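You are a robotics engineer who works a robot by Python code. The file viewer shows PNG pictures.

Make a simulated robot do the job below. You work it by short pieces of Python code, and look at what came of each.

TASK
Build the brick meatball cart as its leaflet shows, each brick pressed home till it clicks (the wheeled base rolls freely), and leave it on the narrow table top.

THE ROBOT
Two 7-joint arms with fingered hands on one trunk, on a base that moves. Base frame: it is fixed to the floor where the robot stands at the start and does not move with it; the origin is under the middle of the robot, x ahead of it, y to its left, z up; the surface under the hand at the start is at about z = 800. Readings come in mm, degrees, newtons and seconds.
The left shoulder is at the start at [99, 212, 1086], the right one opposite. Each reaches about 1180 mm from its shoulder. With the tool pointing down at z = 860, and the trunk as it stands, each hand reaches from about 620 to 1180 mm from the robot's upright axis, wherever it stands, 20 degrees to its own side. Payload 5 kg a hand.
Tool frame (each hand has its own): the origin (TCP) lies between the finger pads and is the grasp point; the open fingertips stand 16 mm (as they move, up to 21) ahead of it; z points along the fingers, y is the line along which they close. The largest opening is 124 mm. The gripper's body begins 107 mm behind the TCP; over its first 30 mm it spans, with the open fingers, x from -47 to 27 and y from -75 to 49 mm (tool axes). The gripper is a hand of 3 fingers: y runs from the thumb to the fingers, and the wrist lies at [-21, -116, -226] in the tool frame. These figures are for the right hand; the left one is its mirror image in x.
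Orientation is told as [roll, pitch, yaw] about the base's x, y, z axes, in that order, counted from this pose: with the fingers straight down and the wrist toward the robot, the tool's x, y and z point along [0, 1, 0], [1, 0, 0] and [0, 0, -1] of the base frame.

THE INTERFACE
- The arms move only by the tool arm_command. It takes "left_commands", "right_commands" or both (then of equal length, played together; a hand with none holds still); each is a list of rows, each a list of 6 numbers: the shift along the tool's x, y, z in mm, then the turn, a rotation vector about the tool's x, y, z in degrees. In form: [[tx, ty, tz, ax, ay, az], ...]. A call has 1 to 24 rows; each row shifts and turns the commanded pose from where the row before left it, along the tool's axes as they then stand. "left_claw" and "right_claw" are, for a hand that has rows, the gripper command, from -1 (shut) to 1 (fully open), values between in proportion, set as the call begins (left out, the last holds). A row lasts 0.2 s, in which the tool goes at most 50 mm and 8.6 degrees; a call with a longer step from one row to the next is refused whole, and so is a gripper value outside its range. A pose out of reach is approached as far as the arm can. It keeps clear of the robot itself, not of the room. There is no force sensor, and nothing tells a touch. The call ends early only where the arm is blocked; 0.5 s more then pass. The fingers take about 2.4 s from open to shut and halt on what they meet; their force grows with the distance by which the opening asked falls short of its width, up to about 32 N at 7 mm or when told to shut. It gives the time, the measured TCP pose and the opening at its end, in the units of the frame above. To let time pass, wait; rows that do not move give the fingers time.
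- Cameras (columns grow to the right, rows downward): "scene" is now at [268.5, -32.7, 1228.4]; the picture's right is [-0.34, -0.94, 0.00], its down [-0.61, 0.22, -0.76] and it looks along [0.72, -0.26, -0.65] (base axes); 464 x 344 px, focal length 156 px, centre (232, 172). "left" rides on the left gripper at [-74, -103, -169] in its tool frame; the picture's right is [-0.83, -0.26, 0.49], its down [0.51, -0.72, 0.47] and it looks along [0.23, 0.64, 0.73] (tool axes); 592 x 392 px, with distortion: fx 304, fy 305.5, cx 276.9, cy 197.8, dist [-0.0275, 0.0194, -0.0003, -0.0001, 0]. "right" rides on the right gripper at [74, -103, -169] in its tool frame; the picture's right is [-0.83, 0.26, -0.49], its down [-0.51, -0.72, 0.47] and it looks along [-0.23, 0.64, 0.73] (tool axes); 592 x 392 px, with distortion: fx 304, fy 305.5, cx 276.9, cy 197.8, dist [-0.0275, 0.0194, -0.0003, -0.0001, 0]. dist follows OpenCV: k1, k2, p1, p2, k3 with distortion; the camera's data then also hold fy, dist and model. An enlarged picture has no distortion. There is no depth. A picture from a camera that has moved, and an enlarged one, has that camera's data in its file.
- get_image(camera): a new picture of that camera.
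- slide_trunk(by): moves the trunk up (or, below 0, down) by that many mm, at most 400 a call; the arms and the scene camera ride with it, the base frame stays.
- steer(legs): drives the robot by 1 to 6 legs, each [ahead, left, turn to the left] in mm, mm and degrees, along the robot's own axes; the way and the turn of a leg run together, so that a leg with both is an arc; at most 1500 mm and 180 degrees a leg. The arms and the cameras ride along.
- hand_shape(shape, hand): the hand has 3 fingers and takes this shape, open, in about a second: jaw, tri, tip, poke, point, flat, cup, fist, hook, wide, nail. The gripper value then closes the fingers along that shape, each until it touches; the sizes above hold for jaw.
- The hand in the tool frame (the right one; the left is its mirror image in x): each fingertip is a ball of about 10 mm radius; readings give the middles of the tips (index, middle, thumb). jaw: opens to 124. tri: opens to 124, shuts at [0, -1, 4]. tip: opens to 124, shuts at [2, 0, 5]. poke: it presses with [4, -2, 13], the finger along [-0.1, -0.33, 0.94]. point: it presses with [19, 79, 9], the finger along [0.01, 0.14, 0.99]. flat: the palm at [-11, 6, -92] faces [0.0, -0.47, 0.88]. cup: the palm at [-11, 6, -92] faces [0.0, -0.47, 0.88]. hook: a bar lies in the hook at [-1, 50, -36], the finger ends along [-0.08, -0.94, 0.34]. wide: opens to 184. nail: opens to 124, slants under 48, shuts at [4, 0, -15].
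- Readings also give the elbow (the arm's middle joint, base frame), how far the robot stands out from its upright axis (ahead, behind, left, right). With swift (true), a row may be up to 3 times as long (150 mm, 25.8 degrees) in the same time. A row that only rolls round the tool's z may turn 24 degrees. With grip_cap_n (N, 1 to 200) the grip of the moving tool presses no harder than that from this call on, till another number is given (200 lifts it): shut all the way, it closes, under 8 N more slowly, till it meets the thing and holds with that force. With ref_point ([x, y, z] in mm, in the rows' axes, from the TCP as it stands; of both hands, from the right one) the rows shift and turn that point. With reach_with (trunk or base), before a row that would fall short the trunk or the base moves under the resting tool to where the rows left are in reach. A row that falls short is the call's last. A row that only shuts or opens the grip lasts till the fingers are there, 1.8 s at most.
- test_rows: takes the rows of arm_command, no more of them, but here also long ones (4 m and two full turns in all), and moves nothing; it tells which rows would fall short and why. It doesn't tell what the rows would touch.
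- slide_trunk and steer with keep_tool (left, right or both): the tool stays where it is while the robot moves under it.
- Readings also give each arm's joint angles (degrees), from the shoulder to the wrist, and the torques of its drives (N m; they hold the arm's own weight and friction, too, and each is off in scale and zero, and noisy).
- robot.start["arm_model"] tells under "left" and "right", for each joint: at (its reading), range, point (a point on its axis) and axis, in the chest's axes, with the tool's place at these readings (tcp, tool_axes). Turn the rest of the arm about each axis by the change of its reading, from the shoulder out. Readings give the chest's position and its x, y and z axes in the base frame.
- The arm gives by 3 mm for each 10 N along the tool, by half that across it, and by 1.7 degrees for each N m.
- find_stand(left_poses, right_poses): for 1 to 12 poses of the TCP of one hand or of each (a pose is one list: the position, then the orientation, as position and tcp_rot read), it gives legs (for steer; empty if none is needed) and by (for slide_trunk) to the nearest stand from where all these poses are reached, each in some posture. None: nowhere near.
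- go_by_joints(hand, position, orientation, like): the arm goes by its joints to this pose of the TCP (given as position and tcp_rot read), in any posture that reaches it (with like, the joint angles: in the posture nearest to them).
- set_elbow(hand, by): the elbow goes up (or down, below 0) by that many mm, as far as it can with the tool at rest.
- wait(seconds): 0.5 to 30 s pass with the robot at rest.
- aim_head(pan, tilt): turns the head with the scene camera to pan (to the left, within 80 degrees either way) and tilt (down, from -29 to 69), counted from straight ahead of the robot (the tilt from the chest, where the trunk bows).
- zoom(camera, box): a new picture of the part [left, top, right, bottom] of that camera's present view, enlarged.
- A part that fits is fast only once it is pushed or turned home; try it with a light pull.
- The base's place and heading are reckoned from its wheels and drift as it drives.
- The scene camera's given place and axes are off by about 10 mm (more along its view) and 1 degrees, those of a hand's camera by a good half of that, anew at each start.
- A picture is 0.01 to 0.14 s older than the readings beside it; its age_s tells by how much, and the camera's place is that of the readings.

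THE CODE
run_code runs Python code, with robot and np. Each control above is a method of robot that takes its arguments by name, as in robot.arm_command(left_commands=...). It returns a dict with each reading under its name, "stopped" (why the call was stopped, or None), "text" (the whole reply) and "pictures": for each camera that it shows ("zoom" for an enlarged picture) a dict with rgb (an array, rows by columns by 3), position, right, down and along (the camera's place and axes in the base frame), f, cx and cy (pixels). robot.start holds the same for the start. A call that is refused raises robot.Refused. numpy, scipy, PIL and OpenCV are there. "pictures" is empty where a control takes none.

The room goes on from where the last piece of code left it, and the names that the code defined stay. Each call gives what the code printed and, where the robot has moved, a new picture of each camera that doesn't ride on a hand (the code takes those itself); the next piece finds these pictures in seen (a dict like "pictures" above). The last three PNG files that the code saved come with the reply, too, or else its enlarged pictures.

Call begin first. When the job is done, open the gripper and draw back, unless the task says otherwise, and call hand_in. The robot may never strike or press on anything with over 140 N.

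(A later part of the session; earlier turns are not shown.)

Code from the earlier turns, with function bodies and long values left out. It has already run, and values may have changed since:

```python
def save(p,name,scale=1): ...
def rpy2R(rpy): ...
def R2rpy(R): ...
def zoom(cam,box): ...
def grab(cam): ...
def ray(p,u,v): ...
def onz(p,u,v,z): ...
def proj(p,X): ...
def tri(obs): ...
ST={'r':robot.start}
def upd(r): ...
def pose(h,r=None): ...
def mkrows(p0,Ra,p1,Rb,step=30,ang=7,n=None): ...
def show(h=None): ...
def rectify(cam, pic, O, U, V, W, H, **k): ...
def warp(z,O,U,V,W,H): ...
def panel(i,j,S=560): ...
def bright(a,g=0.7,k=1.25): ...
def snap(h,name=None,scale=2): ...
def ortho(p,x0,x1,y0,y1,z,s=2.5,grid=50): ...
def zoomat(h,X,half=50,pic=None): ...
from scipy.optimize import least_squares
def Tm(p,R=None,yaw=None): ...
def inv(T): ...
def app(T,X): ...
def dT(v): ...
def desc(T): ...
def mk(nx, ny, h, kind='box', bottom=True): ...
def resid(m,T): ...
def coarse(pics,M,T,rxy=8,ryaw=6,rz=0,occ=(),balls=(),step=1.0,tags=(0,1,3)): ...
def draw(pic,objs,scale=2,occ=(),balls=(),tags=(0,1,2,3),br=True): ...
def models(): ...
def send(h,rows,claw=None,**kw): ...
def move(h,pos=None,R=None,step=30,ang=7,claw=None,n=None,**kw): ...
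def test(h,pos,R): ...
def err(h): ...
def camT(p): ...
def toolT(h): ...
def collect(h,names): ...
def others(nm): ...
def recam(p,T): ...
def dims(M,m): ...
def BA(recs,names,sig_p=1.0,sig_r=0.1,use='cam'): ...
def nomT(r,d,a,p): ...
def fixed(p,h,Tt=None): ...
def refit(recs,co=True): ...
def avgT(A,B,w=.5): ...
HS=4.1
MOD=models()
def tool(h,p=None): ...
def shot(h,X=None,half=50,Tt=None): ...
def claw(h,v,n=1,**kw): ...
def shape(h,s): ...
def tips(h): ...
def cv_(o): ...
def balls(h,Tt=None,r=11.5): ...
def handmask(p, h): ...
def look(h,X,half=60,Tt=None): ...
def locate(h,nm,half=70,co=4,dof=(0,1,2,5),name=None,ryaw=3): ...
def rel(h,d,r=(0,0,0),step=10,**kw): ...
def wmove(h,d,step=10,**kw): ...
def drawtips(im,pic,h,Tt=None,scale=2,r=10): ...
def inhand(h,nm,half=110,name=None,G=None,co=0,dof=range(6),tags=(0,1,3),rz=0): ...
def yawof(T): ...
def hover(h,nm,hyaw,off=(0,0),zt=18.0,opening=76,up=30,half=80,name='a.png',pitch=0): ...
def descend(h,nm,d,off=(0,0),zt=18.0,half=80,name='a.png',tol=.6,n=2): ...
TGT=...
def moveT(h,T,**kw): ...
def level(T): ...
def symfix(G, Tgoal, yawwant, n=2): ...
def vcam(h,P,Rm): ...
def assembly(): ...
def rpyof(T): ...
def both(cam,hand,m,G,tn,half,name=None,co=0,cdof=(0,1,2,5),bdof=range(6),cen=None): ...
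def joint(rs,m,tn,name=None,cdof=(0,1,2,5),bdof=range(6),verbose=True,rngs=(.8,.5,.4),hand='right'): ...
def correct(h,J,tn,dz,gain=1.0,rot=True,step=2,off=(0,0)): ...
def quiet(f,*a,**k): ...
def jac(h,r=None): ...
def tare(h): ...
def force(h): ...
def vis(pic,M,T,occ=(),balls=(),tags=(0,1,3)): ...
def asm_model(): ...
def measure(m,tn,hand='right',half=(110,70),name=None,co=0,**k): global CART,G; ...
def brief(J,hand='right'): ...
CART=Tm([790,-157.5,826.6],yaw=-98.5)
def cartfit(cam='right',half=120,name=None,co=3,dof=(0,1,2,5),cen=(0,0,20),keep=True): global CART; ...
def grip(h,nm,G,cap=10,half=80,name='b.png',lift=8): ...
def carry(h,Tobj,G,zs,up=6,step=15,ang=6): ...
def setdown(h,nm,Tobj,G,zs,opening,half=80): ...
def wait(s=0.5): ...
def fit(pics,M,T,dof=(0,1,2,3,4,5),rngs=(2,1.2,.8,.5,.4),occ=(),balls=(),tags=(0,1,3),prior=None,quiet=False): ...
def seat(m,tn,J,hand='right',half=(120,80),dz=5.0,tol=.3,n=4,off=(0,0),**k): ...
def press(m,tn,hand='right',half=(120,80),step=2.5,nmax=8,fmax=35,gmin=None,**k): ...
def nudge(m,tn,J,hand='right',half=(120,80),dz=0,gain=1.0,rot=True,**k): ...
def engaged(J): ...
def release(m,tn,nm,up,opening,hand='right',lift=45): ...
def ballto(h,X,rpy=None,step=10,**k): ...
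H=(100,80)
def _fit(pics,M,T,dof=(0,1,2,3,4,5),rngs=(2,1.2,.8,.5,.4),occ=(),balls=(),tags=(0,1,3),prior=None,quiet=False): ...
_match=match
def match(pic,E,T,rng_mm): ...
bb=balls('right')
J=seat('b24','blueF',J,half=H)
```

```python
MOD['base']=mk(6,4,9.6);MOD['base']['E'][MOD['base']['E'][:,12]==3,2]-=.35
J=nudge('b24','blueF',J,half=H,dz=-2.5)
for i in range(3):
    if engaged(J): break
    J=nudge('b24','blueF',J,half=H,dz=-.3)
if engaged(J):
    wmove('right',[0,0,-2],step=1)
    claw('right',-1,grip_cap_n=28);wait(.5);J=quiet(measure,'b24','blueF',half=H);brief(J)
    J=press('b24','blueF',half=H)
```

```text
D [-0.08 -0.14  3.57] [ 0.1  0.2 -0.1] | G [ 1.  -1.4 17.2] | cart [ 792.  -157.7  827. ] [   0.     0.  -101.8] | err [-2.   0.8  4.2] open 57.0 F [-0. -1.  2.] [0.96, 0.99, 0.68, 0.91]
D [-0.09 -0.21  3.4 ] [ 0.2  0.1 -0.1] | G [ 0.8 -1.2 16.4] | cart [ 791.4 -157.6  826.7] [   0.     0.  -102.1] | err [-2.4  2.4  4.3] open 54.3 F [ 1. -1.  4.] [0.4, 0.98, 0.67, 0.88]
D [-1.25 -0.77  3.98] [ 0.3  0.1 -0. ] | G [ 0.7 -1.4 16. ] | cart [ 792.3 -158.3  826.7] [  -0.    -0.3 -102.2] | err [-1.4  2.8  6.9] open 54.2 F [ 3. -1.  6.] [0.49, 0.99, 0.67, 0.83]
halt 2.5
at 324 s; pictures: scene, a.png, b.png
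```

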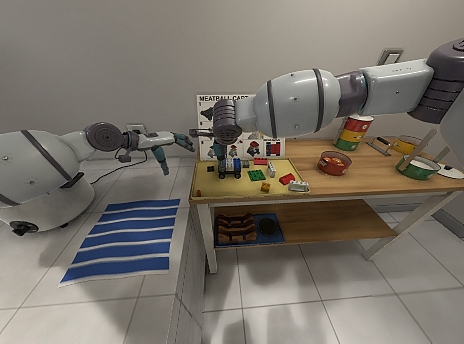

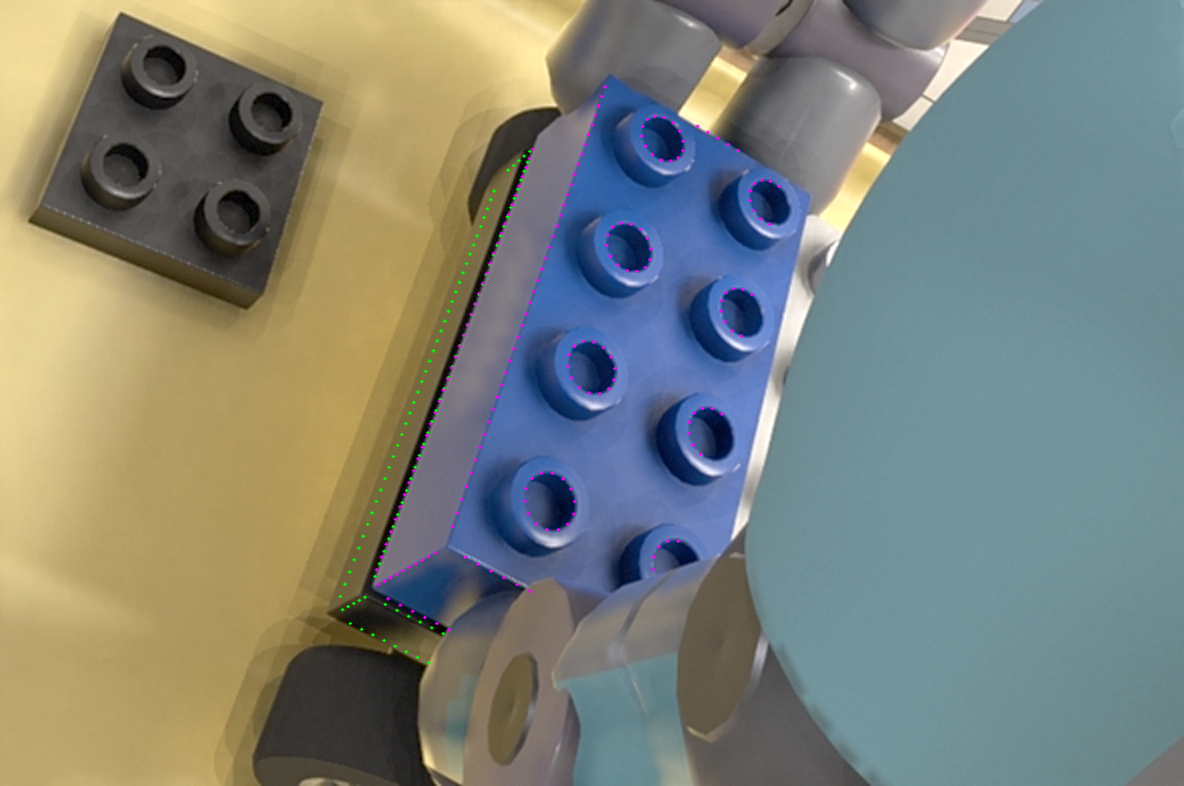

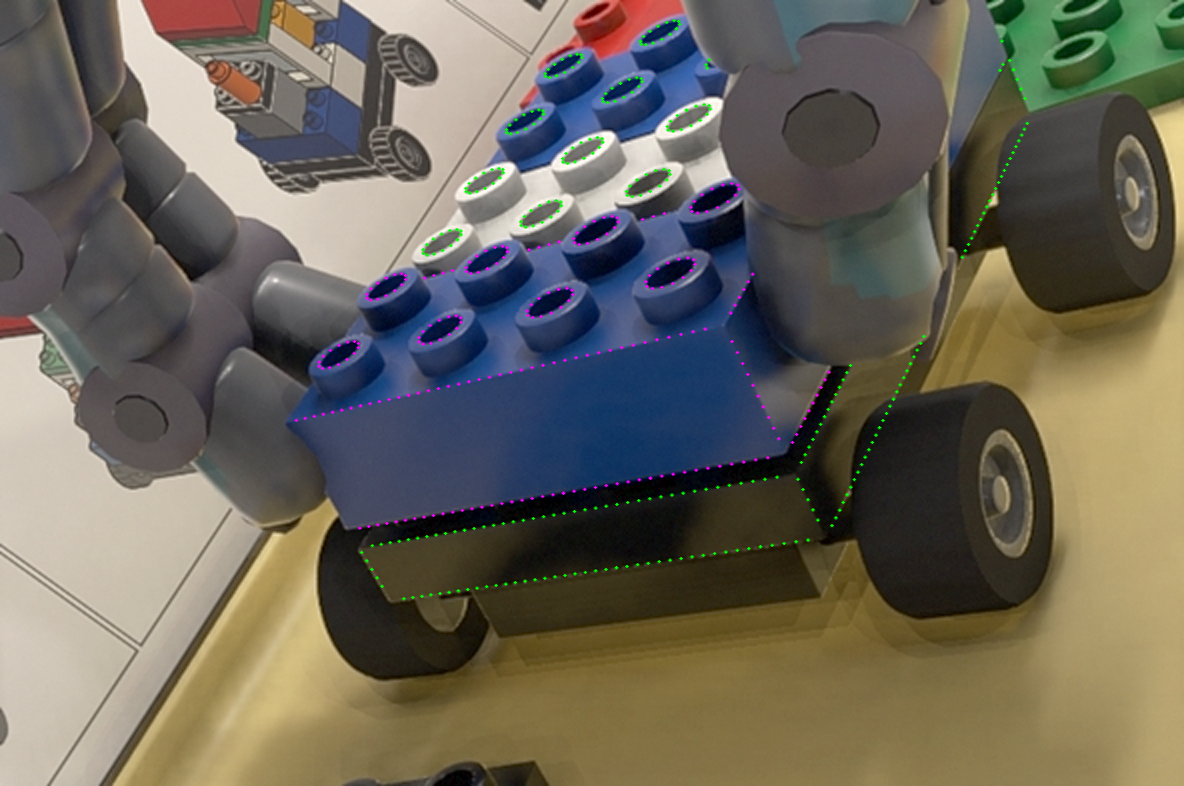

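```python
def gap(m,tn,cam='left',half=80,name='b.png',cen=None,co=2,extra=()):
    global CART
    M=MOD[m];A=asm_model();c=app(CART@TGT[tn],[0,0,8]) if cen is None else app(CART,cen)
    z=look(cam,c,half);b=balls('left')+balls('right');best=None
    occ=[(M,CART@Tm([0,0,3])@TGT[tn])]
    T=coarse(z,A,CART,rxy=co,ryaw=0,occ=occ,balls=b,step=.5)
    T,i1=fit(z,A,T,occ=occ,balls=b,quiet=True,rngs=(1,.6,.4));res=[]
    own=[(Mo,T@To_) for Mo,To_ in assembly()]
    for dz in (0,1,2,3,4):
        Tb,i2=_fit(z,M,T@Tm([0,0,dz])@TGT[tn],dof=(2,),rngs=(.6,.4),occ=own,balls=b,quiet=True);res.append((i2['inl'],Tb,i2))
    s,Tb,i2=max(res,key=lambda a:a[0]);dz=(inv(T@TGT[tn])@Tb)[2,3]
    Tb2,i3=_fit(z,M,Tb,dof=(2,3,4),rngs=(.6,.4),occ=own,balls=b,quiet=True);D=inv(T@TGT[tn])@Tb2
    if i1['inl']>.5: CART=level(T);CART[2,3]=826.7
    if name: save(draw(z,[(A,T),(M,Tb)],occ=own+[(M,Tb)],balls=b,tags=(0,1,3)),name)
    return dict(dz=dz,inl=(round(i1['inl'],2),round(s,2),round(i3['inl'],2)),T=T,tilt=rpyof(D)[:2])
def press2(m,tn,hand='right',cam='left',step=2.5,nmax=8,fmax=35,half=80,tiltmax=2,**k):
    tot=0
    for i in range(nmax):
        wmove(hand,[0,0,-step],step=1.25);tot+=step;wait(.5);g=gap(m,tn,cam,half,**k)
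        zt=app(inv(g['T']@Tm([0,0,g['dz']])@TGT[tn])@tool(hand),tips(hand))
        print('gap %.2f'%g['dz'],g['tilt'].round(1),g['inl'],'cart',g['T'][:3,3].round(1),rpyof(g['T']).round(1),'F',force(hand).round(0),'err',err(hand)[:3].round(1),'tips',zt[[0,2]].round(0).tolist())
        if g['dz']<.5 and g['inl'][1]>.5: print('HOME',tot);break
        if np.abs(rpyof(g['T'])[:2]).max()>tiltmax or force(hand)[2]>fmax or g['inl'][2]<.45 or g['inl'][0]<.45: print('halt',tot);break
    return g
print(gap('b24','blueF'))
g=press2('b24','blueF')
```

```text
{'dz': np.float64(3.19400203827729), 'inl': (0.69, 0.74, 0.8), 'T': array([[  -0.21,    0.98,   -0.  ,  792.67],
       [  -0.98,   -0.21,    0.  , -157.21],
       [   0.  ,    0.  ,    1.  ,  827.57],
       [   0.  ,    0.  ,    0.  ,    1.  ]]), 'tilt': array([ 0.35, -0.18])}
gap 3.05 [ 0.4 -0.2] (0.7, 0.71, 0.82) cart [ 792.6 -157.9  827.4] [   0.1   -0.1 -102.1] F [ 1. -1. 11.] err [-1.5  2.4  9.1] tips [[-11.0, 37.0, 11.0], [3.0, -40.0, 12.0]]
gap 2.89 [ 0.5 -0.3] (0.68, 0.64, 0.78) cart [ 792.3 -156.9  826.9] [   0.   -0. -102.] F [ 1. -0. 14.] err [-1.1  1.3 11.2] tips [[-11.0, 38.0, 12.0], [3.0, -38.0, 13.0]]
gap 2.54 [ 0.6 -0.6] (0.7, 0.54, 0.78) cart [ 792.3 -156.6  826.9] [   0.1   -0.  -101.9] F [ 2. -1. 17.] err [-1.2  1.1 13.2] tips [[-11.0, 39.0, 11.0], [2.0, -38.0, 13.0]]
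gap 0.16 [ 0.4 -0.5] (0.56, 0.7, 0.78) cart [ 792.9 -158.2  826.3] [   0.1   -0.1 -101.9] F [ 2.  0. 17.] err [-0.6  2.4 13.7] tips [[-13.0, 38.0, 12.0], [1.0, -39.0, 14.0]]
HOME 10.0
at 330 s; pictures: scene, b.png
```

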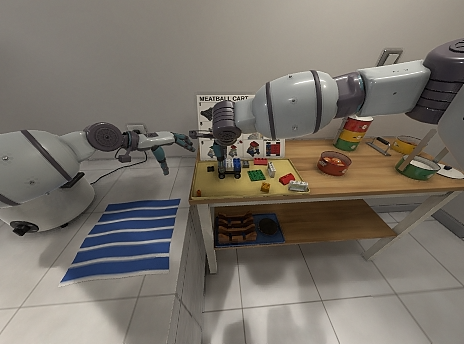

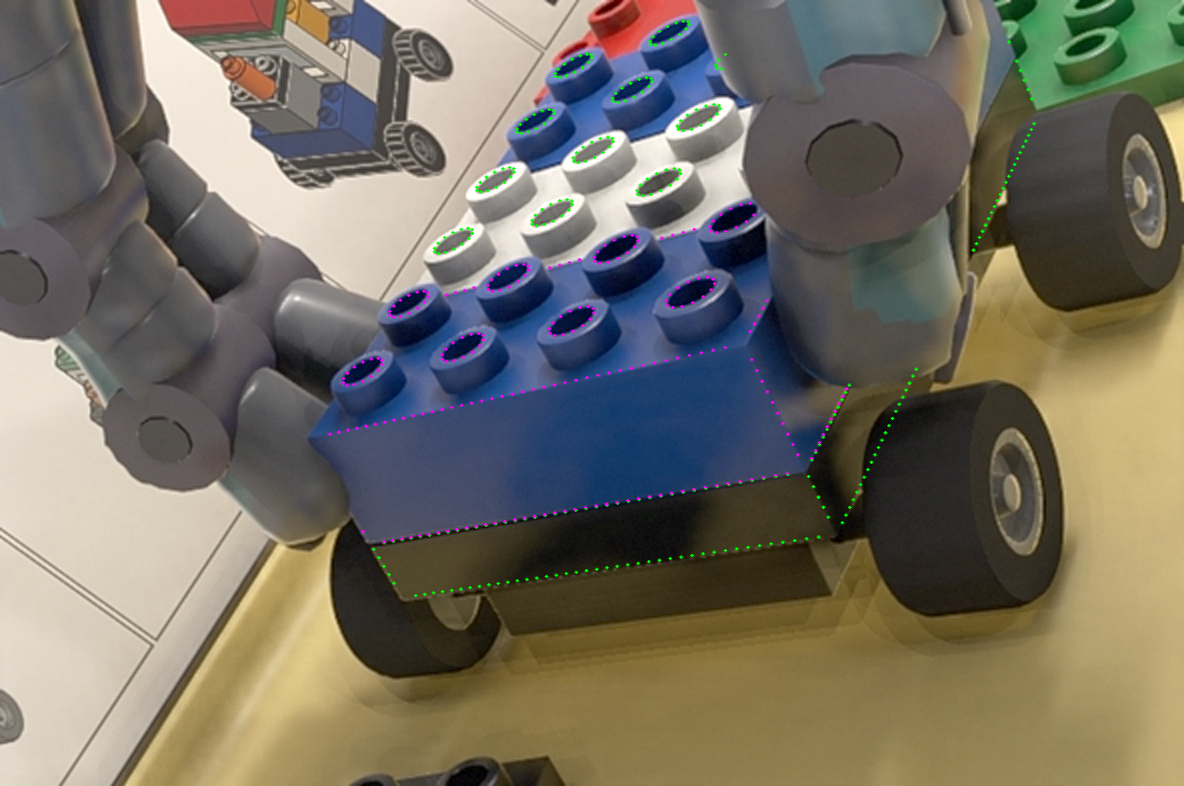

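```python
release('b24','blueF','blueA',10,80)
T,z=cartfit(name='c.png',half=130)
d=hover('right','yellow',56.45,opening=40,zt=18.8,half=60)
G=descend('right','yellow',d,zt=18.8,half=60);show('right')
G=grip('right','yellow',G,cap=8,half=60)
```

```text
F [2.28 0.04 2.79] [-0.78  2.3   4.75  0.04 -0.3   0.1 ]
fit p=[792.84, -157.61, 826.48] rpy=[0.0, 0.0, -101.68] N 355 inl 0.80 med 0.068
fit p=[655.72, -269.42, 803.08] rpy=[0.0, 0.0, -33.7] N 149 inl 0.92 med 0.038
to go [  0.48  -0.93 -33.95] err [-0.7   0.18  2.27  0.22 -0.39  0.25]
fit p=[656.48, -267.45, 803.39] rpy=[0.0, 0.0, -33.6] N 145 inl 0.91 med 0.052
to go [-0.3   0.09 -2.92]
fit p=[655.16, -268.68, 805.11] rpy=[0.0, 0.0, -33.62] N 135 inl 0.89 med 0.048
to go [-0.38 -0.09  0.86]
fit p=[655.64, -267.47, 804.28] rpy=[0.0, 0.0, -33.75] N 136 inl 0.87 med 0.047
to go [-0.32 -0.07 -0.32]
right [655.8, -267.1, 823.4] [-0.2, -0.3, 56.6] open 39.3 J [-32.7, 108.3, 61.2, 118.0, 102.1, -42.9, -17.6] T [24.55, 8.89, 19.21, -0.25, 0.37, 1.12, 0.24] elb [274.6, -656.0, 1131.7]
fit p=[656.48, -267.07, 804.36] rpy=[0.06, -0.8, -33.47] N 102 inl 1.00 med 0.047
  G p=[-0.2, 0.45, 18.99] rpy=[179.73, 0.6, -179.81] open 27.3 tips in obj [[-11.7, 21.9, 14.0], [11.3, 22.0, 15.1], [0.2, -24.2, 14.6]]
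fit p=[656.01, -268.07, 812.65] rpy=[-0.06, -0.72, -33.46] N 102 inl 0.99 med 0.042
  G p=[-0.07, 0.3, 18.84] rpy=[179.56, 0.5, -179.83] open 27.3 tips in obj [[-11.6, 22.1, 13.9], [11.4, 22.1, 15.0], [0.3, -24.1, 14.3]]
at 349 s; pictures: scene, c.png, a.png, b.png
```

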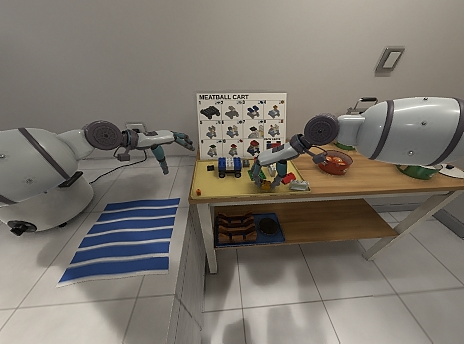

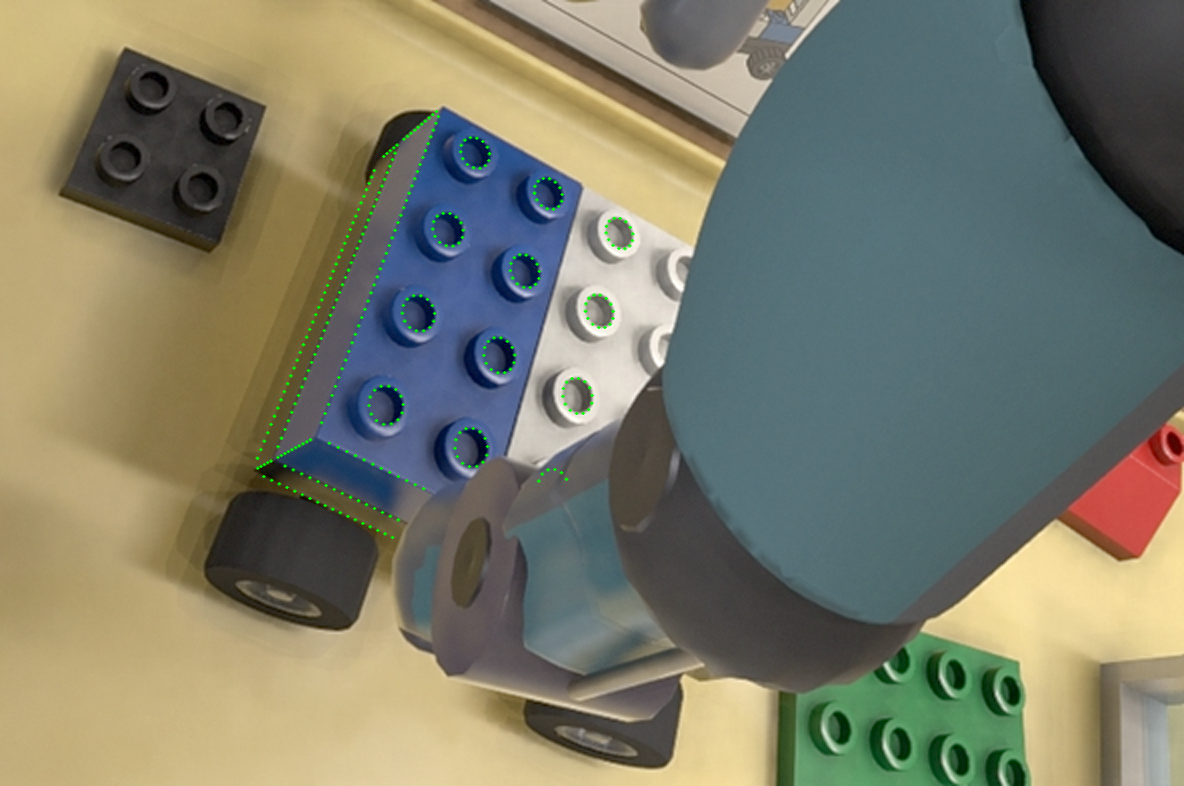

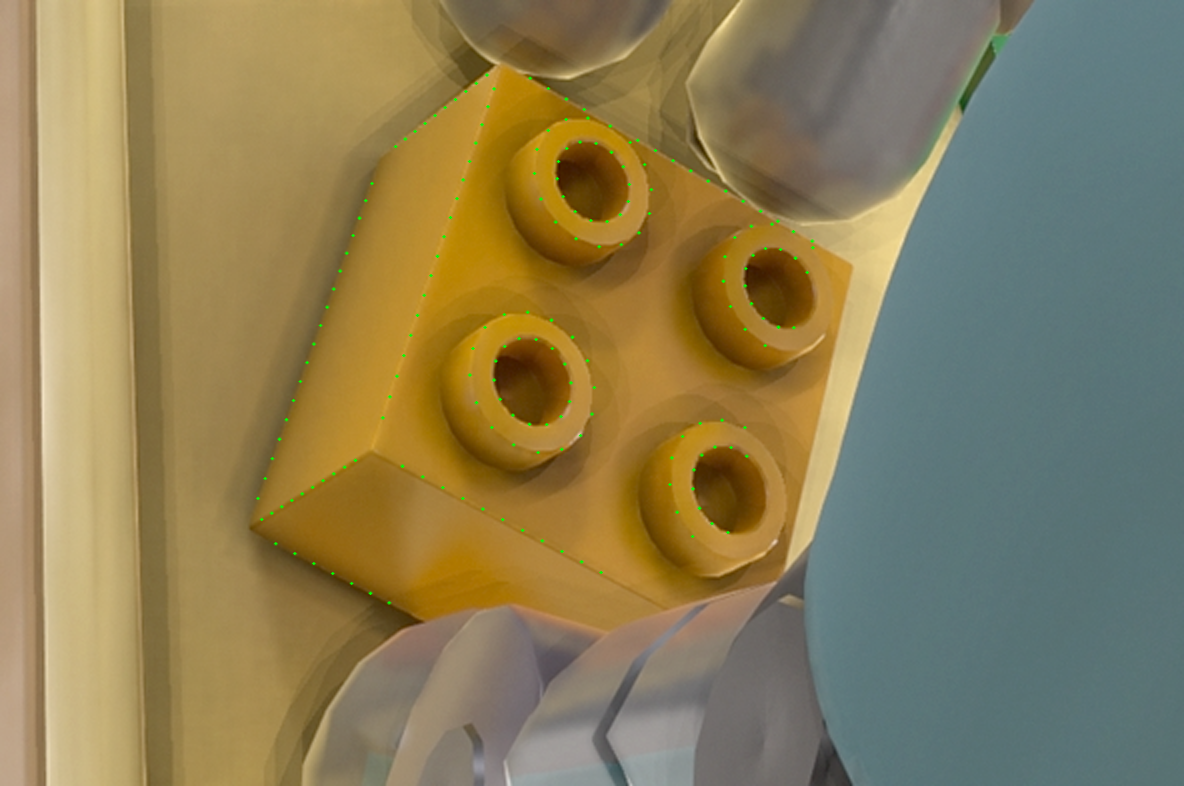

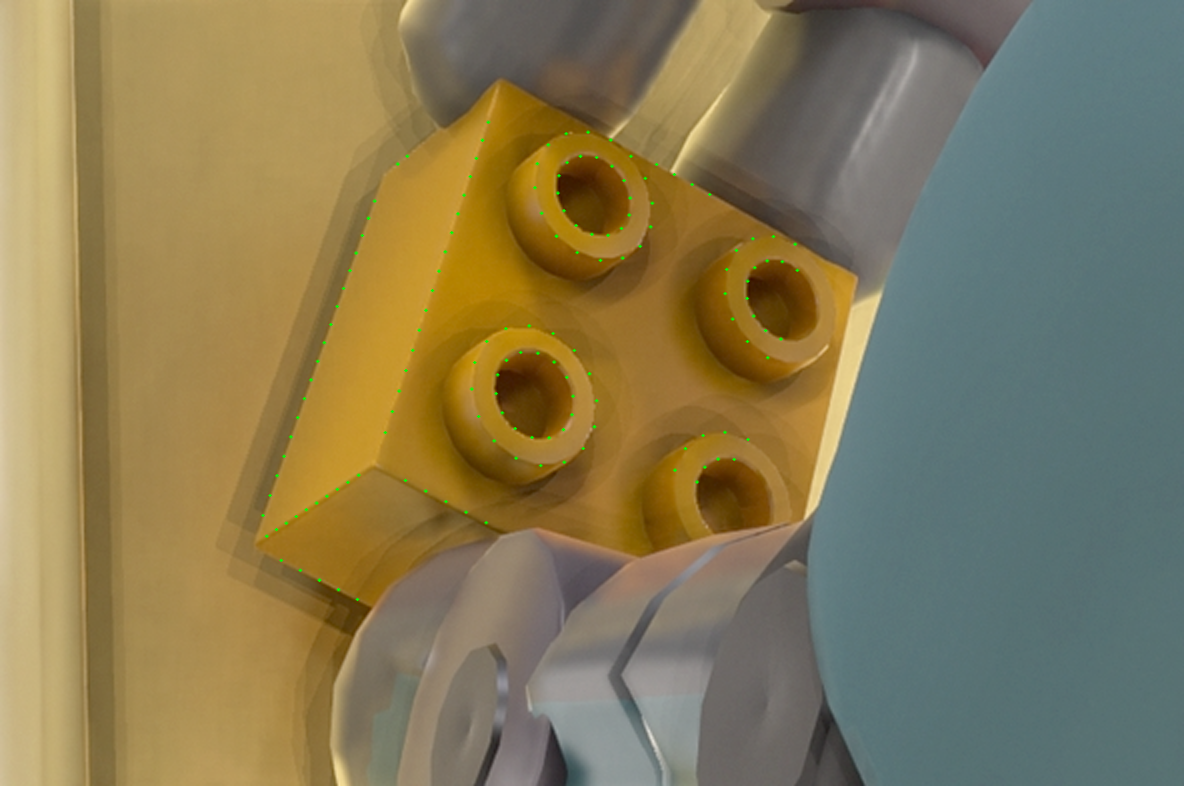

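```python
G=symfix(G,CART@TGT['yellow'],-11,4)
carry('right',CART@Tm([0,0,8])@TGT['yellow'],G,895,up=4)
G,T=inhand('right','yellow',60,G=G)
H=(100,70)
J=measure('b22','yellow',name='ab',co=2,half=H);tare('right');brief(J)
J=seat('b22','yellow',J,half=H,dz=5.5);tare('right')
```

```text
fit p=[788.03, -169.7, 868.65] rpy=[-1.09, 2.05, -100.63] N 104 inl 0.96 med 0.032
  G p=[0.32, -0.16, 18.9] rpy=[178.5, -1.46, 179.52] open 25.9 tips in obj [[-11.4, 22.4, 14.0], [11.5, 23.5, 13.9], [-0.1, -23.9, 14.0]]
right: cart p=[792.21, -157.5, 826.37] rpy=[0.0, 0.0, -101.48] (0.83/439) | brick-target p=[-3.22 -1.7  13.52] rpy=[-0.94  2.13  0.8 ] (0.93/103)
left: cart p=[792.11, -157.54, 826.47] rpy=[0.0, 0.0, -101.67] (0.64/506) | brick-target p=[-3.79 -2.32 13.86] rpy=[-1.55  2.25  0.9 ] (0.85/128)
JOINT cart p=[792.16, -157.46, 826.45] rpy=[0.0, 0.0, -101.56] | brick-target p=[-3.28 -1.94 13.7 ] rpy=[-1.32  2.11  0.88] [(0.86, 439), (0.9, 107), (0.65, 504), (0.82, 128)]
   G p=[0.39, -0.44, 18.67] rpy=[178.28, -1.51, 179.53] err [-1.15  2.88  1.28  0.01  0.04  0.41] open 25.9 tq [35.41, 6.43, 17.9, -4.16, -1.23, 0.18, 0.45]
D [-3.28 -1.94 13.7 ] [-1.3  2.1  0.9] | G [ 0.4 -0.4 18.7] | cart [ 792.2 -157.5  826.5] [   0.     0.  -101.6] | err [-1.2  2.9  1.3] open 25.9 F [-0. -0. -0.] [0.83, 0.93, 0.64, 0.85]
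D [0.37 0.53 6.39] [ 0.7 -0.8 -0.6] | G [ 0.5 -0.5 18.6] | cart [ 792.3 -157.7  826.3] [   0.     0.  -101.6] | err [-1.1  2.4  2.8] open 26.0 F [ 2.  2. -1.] [0.85, 0.96, 0.61, 0.87]
D [0.07 0.16 5.39] [ 0.3 -0.3 -0.6] | G [ 0.4 -0.4 18.6] | cart [ 792.8 -157.7  826.5] [   0.     0.  -101.6] | err [-0.6  4.   1.6] open 26.0 F [1. 1. 0.] [0.83, 0.95, 0.62, 0.83]
at 358 s; pictures: scene, a.png, b.png
```

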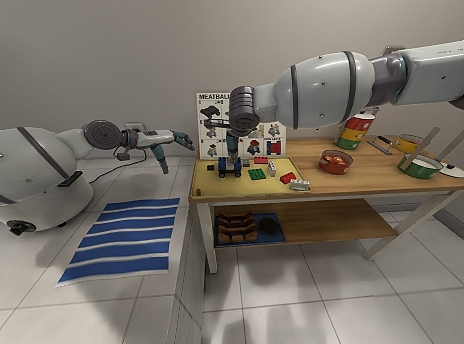

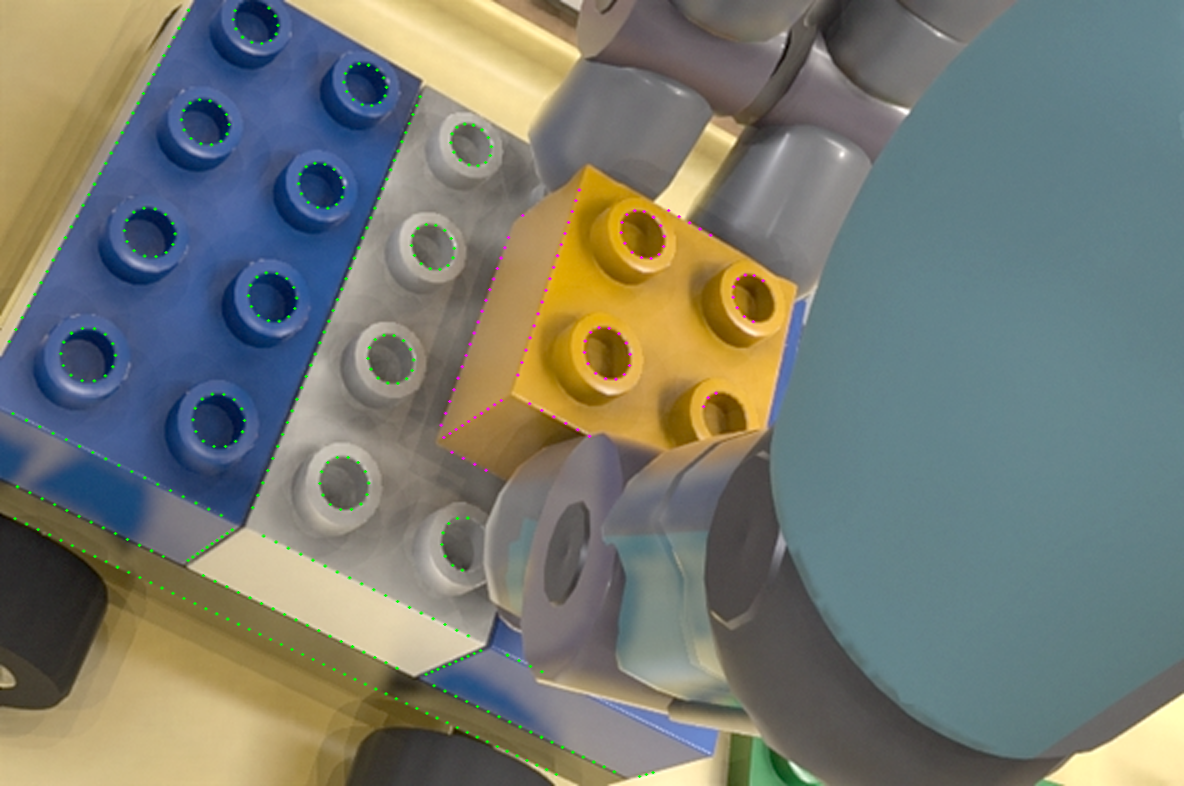

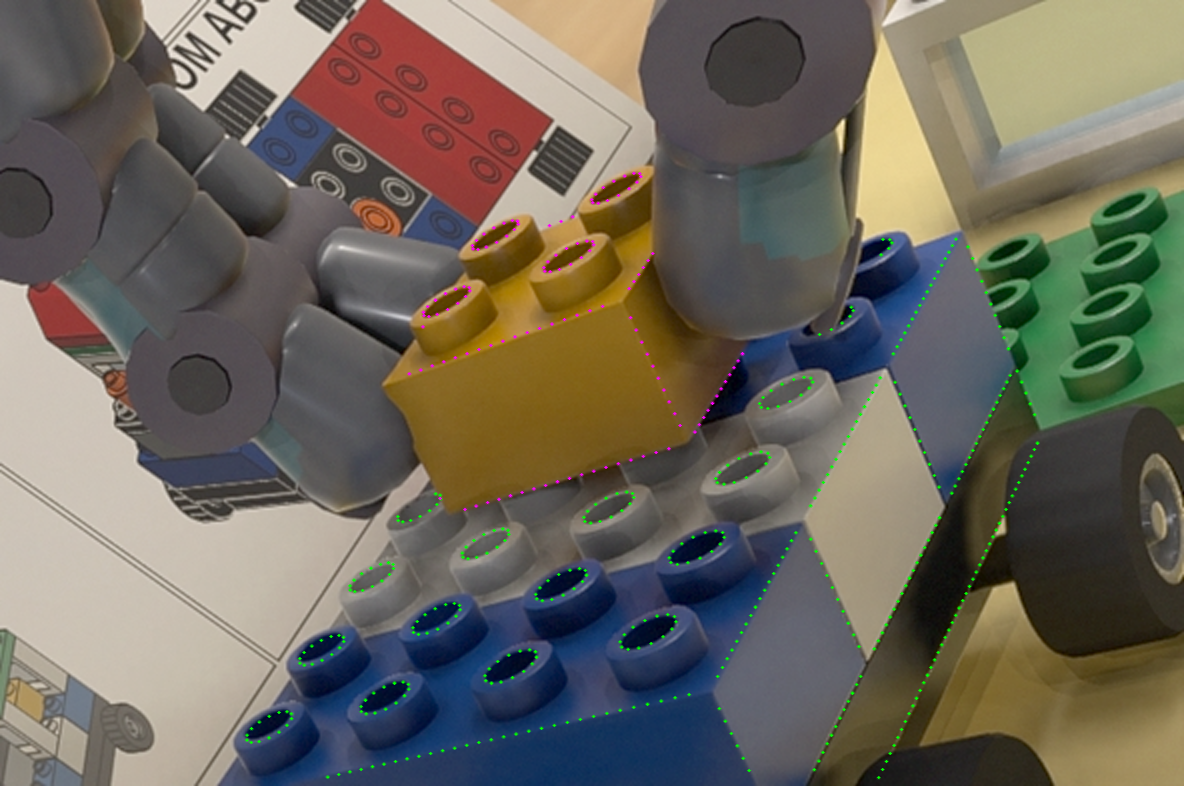

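```python
J=nudge('b22','yellow',J,half=H,dz=-3)
for i in range(3):
    if engaged(J): break
    J=nudge('b22','yellow',J,half=H,dz=-.4)
if engaged(J):
    wmove('right',[0,0,-1.5],step=1)
    claw('right',-1,grip_cap_n=20);wait(.5);J=quiet(measure,'b22','yellow',half=H);brief(J)
    g=press2('b22','yellow',step=2,fmax=25,half=70)
```

```text
D [ 0.09 -0.    3.67] [ 0.4 -0.5  0. ] | G [ 0.4 -0.3 18.5] | cart [ 791.6 -157.6  826.6] [   0.     0.  -101.5] | err [-1.7  2.3  3.4] open 26.0 F [ 1.  1. -1.] [0.83, 0.97, 0.6, 0.89]
D [ 0.08 -0.04  3.31] [ 0.7 -0.9  0. ] | G [ 0.2 -0.2 18.1] | cart [ 791.9 -157.6  826.2] [   0.     0.  -101.5] | err [-1.2  2.3  5. ] open 25.0 F [1. 0. 1.] [0.82, 0.99, 0.59, 0.88]
gap 2.80 [ 0.1 -1. ] (0.69, 0.69, 0.84) cart [ 791.7 -157.3  826.6] [   0.5    0.  -101.6] F [ 2. -1.  3.] err [-1.2  2.6  6.7] tips [[-13.0, 23.0, 13.0], [0.0, -23.0, 14.0]]
gap 2.51 [ 0.1 -1.1] (0.71, 0.65, 0.74) cart [ 792.5 -158.4  827.7] [   0.5   -0.  -101.4] F [ 1. -0.  8.] err [-0.9  2.2  7. ] tips [[-13.0, 22.0, 11.0], [1.0, -24.0, 12.0]]
gap 2.42 [-0.1 -0.9] (0.72, 0.64, 0.79) cart [ 792.8 -157.6  827.6] [   0.5    0.  -101.4] F [ 1. -1. 10.] err [-1.7  3.  10. ] tips [[-13.0, 22.0, 13.0], [1.0, -24.0, 14.0]]
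gap 2.10 [ 0.  -0.9] (0.72, 0.61, 0.77) cart [ 792.3 -158.   827.4] [   0.5   -0.  -101.4] F [-0. -0. 12.] err [-1.5  3.3 11.7] tips [[-13.0, 22.0, 12.0], [0.0, -23.0, 13.0]]
gap 2.12 [ 0.  -0.8] (0.7, 0.81, 0.84) cart [ 792.  -157.8  827.3] [   0.5    0.1 -101.4] F [ 2. -0. 16.] err [-0.8  2.4 12. ] tips [[-12.0, 23.0, 12.0], [1.0, -23.0, 13.0]]
gap 2.11 [ 0.1 -0.6] (0.69, 0.8, 0.84) cart [ 792.3 -156.9  827.3] [   0.5    0.1 -101.4] F [ 1. -0. 19.] err [-1.1  4.5 15.2] tips [[-13.0, 23.0, 12.0], [-0.0, -24.0, 14.0]]
gap 2.02 [-0.1 -0.5] (0.69, 0.78, 0.82) cart [ 792.3 -156.5  827.2] [   0.5    0.1 -101.4] F [-0.  0. 24.] err [-1.2  4.6 17. ] tips [[-12.0, 23.0, 12.0], [0.0, -24.0, 14.0]]
gap 1.95 [-0.1 -0.4] (0.71, 0.77, 0.81) cart [ 792.4 -155.8  827.2] [   0.5    0.1 -101.4] F [-2. -0. 24.] err [-0.9  5.  18.9] tips [[-12.0, 23.0, 12.0], [1.0, -23.0, 14.0]]
at 371 s; pictures: scene, a.png, b.png
```

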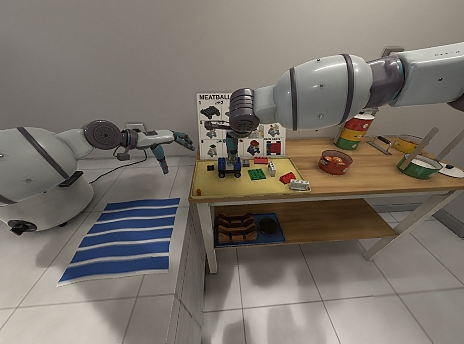

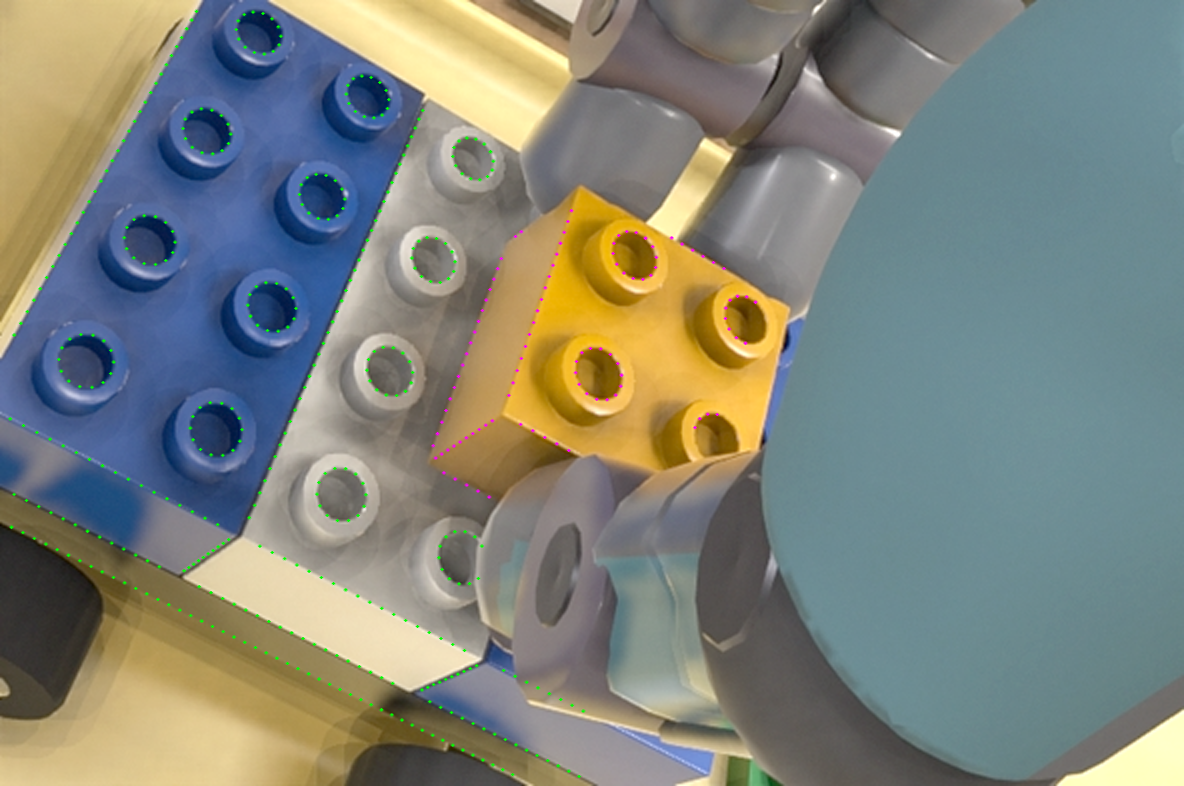

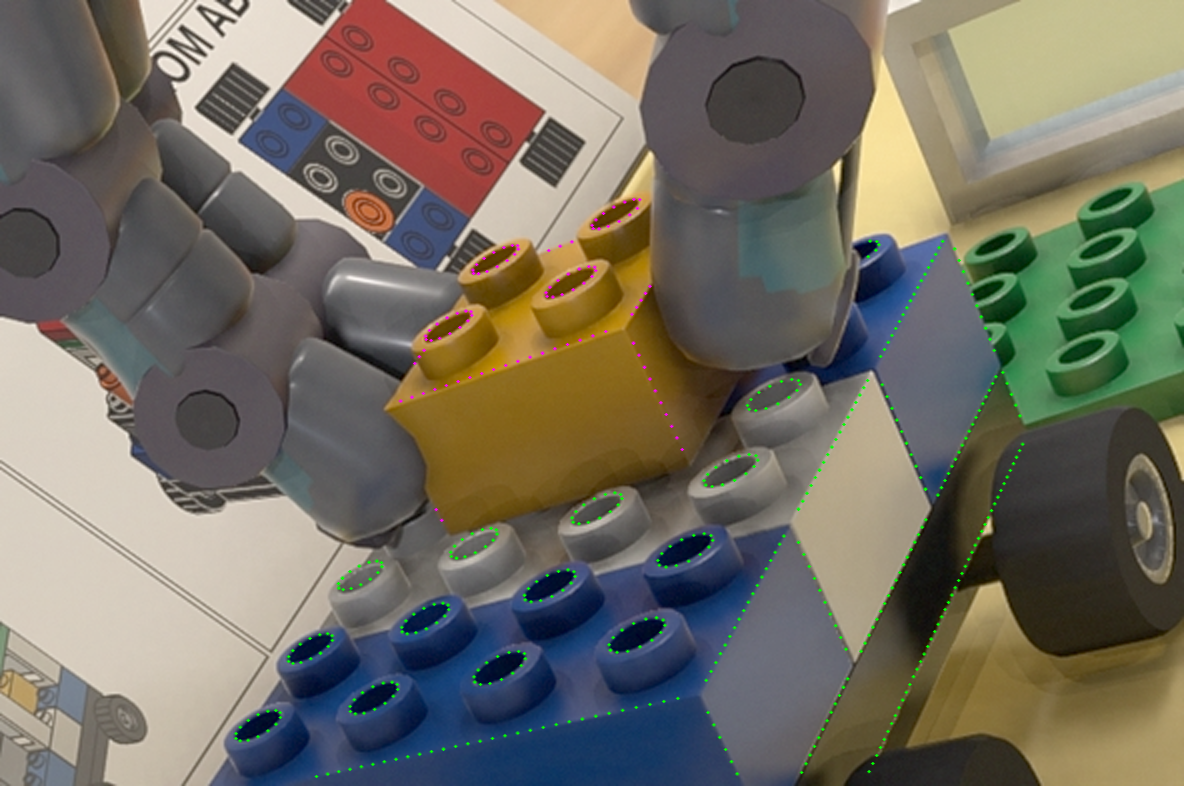

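```python
wmove('right',[0,0,14],step=2);claw('right',-1,grip_cap_n=6);wait(.5);print(force('right'),err('right'))
claw('right',cv_(34));claw('right',cv_(42));wmove('right',[0,0,32],step=6);wait(.5)
g=gap('b22','yellow',half=70);print(g['dz'],g['tilt'],g['inl'])
claw('right',-1,grip_cap_n=10);wait(1);print(tips('right'),ST['r']['right_opening'])
def over(h,X,yaw,up,pitch=0):
    move(h,np.array(X)+[0,0,up],[0,pitch,yaw],step=8);wait(.5)
    e=tool(h)[:3,3]-(np.array(X)+[0,0,up]);wmove(h,-e,step=2);wait(.5);tare(h)
top=app(CART@TGT['yellow'],[0,0,19.2+HS+g['dz']])
over('right',top,yawof(CART)+90,15+4)
g=press2('b22','yellow',step=3,fmax=25,half=70,nmax=7)
```

```text
[ 2.21 -0.54  1.93] [-0.47  2.2   4.46  0.03 -0.11  0.26]
1.9000132086450776 [-0.   -0.54] (0.7, 0.74, 0.75)
[[ 12.3   5.3   5.3]
 [-12.3   4.3   3.5]
 [  0.2  -5.9   2.7]] 0.1
gap 1.78 [-0.2 -0.5] (0.72, 0.52, 0.52) cart [ 791.9 -158.7  828.1] [   0.6    0.  -101.4] F [-1.  0.  0.] err [-0.8  2.2  3. ] tips [[-13.0, 7.0, 32.0], [-1.0, -4.0, 35.0]]
gap 1.70 [-0.3 -0.5] (0.73, 0.55, 0.54) cart [ 791.9 -158.2  828.2] [   0.7    0.  -101.4] F [-0.  0.  6.] err [-0.5  2.6  5.6] tips [[-11.0, 5.0, 33.0], [0.0, -4.0, 35.0]]
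gap 1.69 [ 1.  -0.5] (0.71, 0.35, 0.34) cart [ 792.4 -159.5  827.2] [   0.7    0.1 -101.4] F [-2.  0. 11.] err [-1.5  2.5  8.3] tips [[-14.0, 4.0, 34.0], [-2.0, -6.0, 35.0]]
halt 9
at 387 s; pictures: scene, b.png
```

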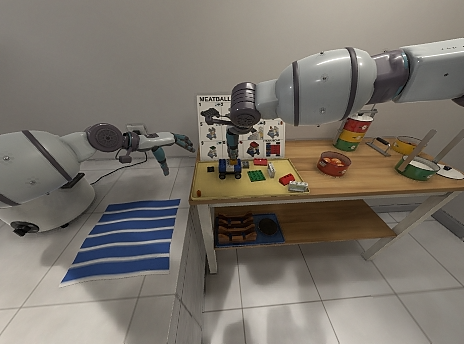

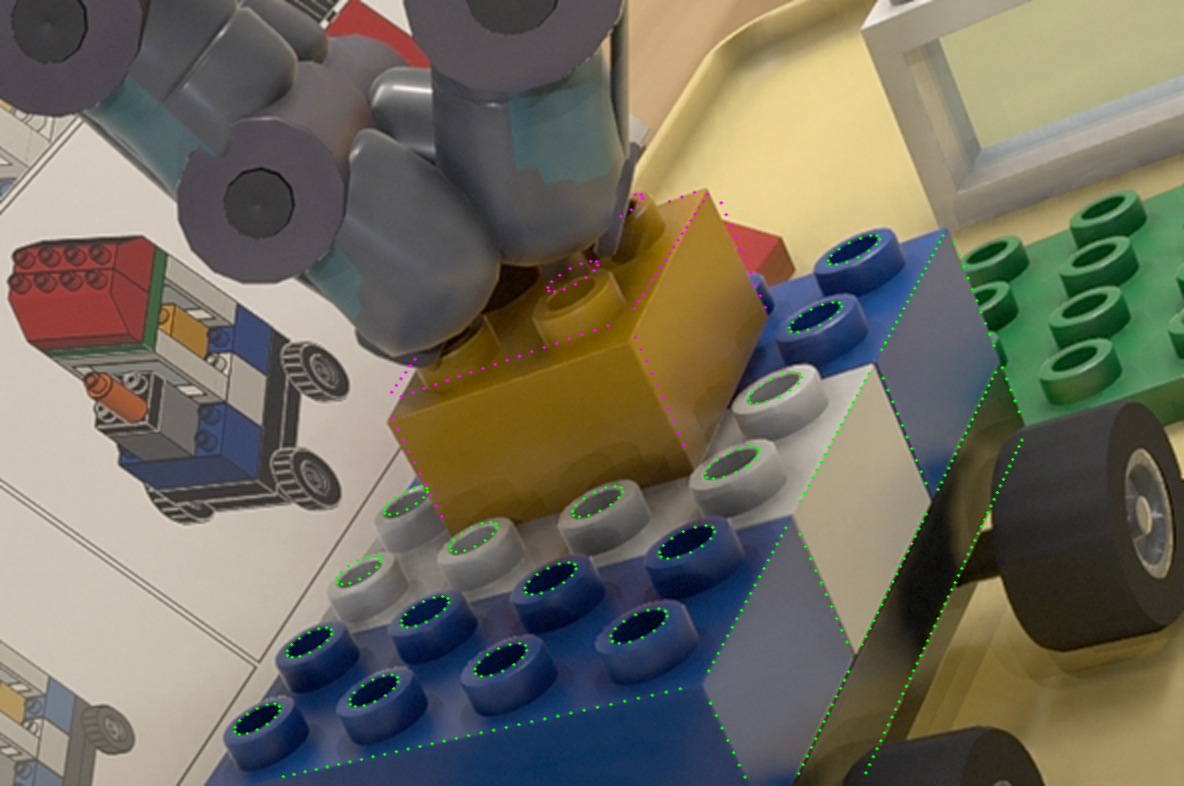

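```python
wmove('right',[0,0,-3],step=1.25);wait(.5);print(force('right'))
wmove('right',[0,0,14],step=3);wmove('right',[0,0,25],step=8,claw=cv_(80));wait(1)
MOD['base']=mk(6,4,9.6,bottom=False)
def gap(m,tn,cam='left',half=80,name='b.png',cen=None,co=2,cdof=(0,1,2,4,5)):
    global CART
    M=MOD[m];A=asm_model();c=app(CART@TGT[tn],[0,0,8]) if cen is None else app(CART,cen)
    z=look(cam,c,half);b=balls('left')+balls('right');best=None
    occ=[(M,CART@Tm([0,0,3])@TGT[tn])]
    T=coarse(z,A,CART,rxy=co,ryaw=0,occ=occ,balls=b,step=.5)
    T,i1=fit(z,A,T,dof=cdof,occ=occ,balls=b,quiet=True,rngs=(1,.6,.4));res=[]
    own=[(Mo,T@To_) for Mo,To_ in assembly()]
    for dz in (-.3,.3,1,2,3,4):
        Tb,i2=_fit(z,M,T@Tm([0,0,dz])@TGT[tn],dof=(2,),rngs=(.6,.4),occ=own,balls=b,quiet=True)
        Tb2,i3=_fit(z,M,Tb,dof=(0,1,2,3,4),rngs=(.5,.4),occ=own,balls=b,quiet=True);res.append((i2['inl']+i3['inl'],Tb,i2,Tb2,i3))
    s,Tb,i2,Tb2,i3=max(res,key=lambda a:a[0]);dz=(inv(T@TGT[tn])@Tb)[2,3];D=inv(T@TGT[tn])@Tb2
    if i1['inl']>.5: CART=level(T);CART[2,3]=826.7
    if name: save(draw(z,[(A,T),(M,Tb)],occ=own+[(M,Tb)],balls=b,tags=(0,1,3)),name)
    return dict(dz=dz,inl=(round(i1['inl'],2),round(i2['inl'],2),round(i3['inl'],2)),T=T,tilt=rpyof(D)[:2],D=D[:3,3])
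def check(m,tn,half=(100,70)):
    for cam,hf,nm in (('right',half[0],'a.png'),('left',half[1],'b.png')):
        g=gap(m,tn,cam,hf,nm);print(cam,'gap %.2f'%g['dz'],g['D'],g['tilt'],g['inl'],desc(g['T']))
check('b22','yellow')
```

```text
[-0.54  0.27 14.37]
right gap -0.05 [0.15 0.17 0.68] [ 0.54 -2.84] (0.83, 0.32, 0.96) p=[791.5, -159.13, 828.11] rpy=[0.0, -0.08, -101.43]
left gap -0.13 [-0.06  0.17 -0.14] [-0.46  0.04] (0.66, 0.43, 0.55) p=[791.87, -158.45, 825.5] rpy=[0.0, 0.17, -101.36]
at 392 s; pictures: scene, a.png, b.png
```

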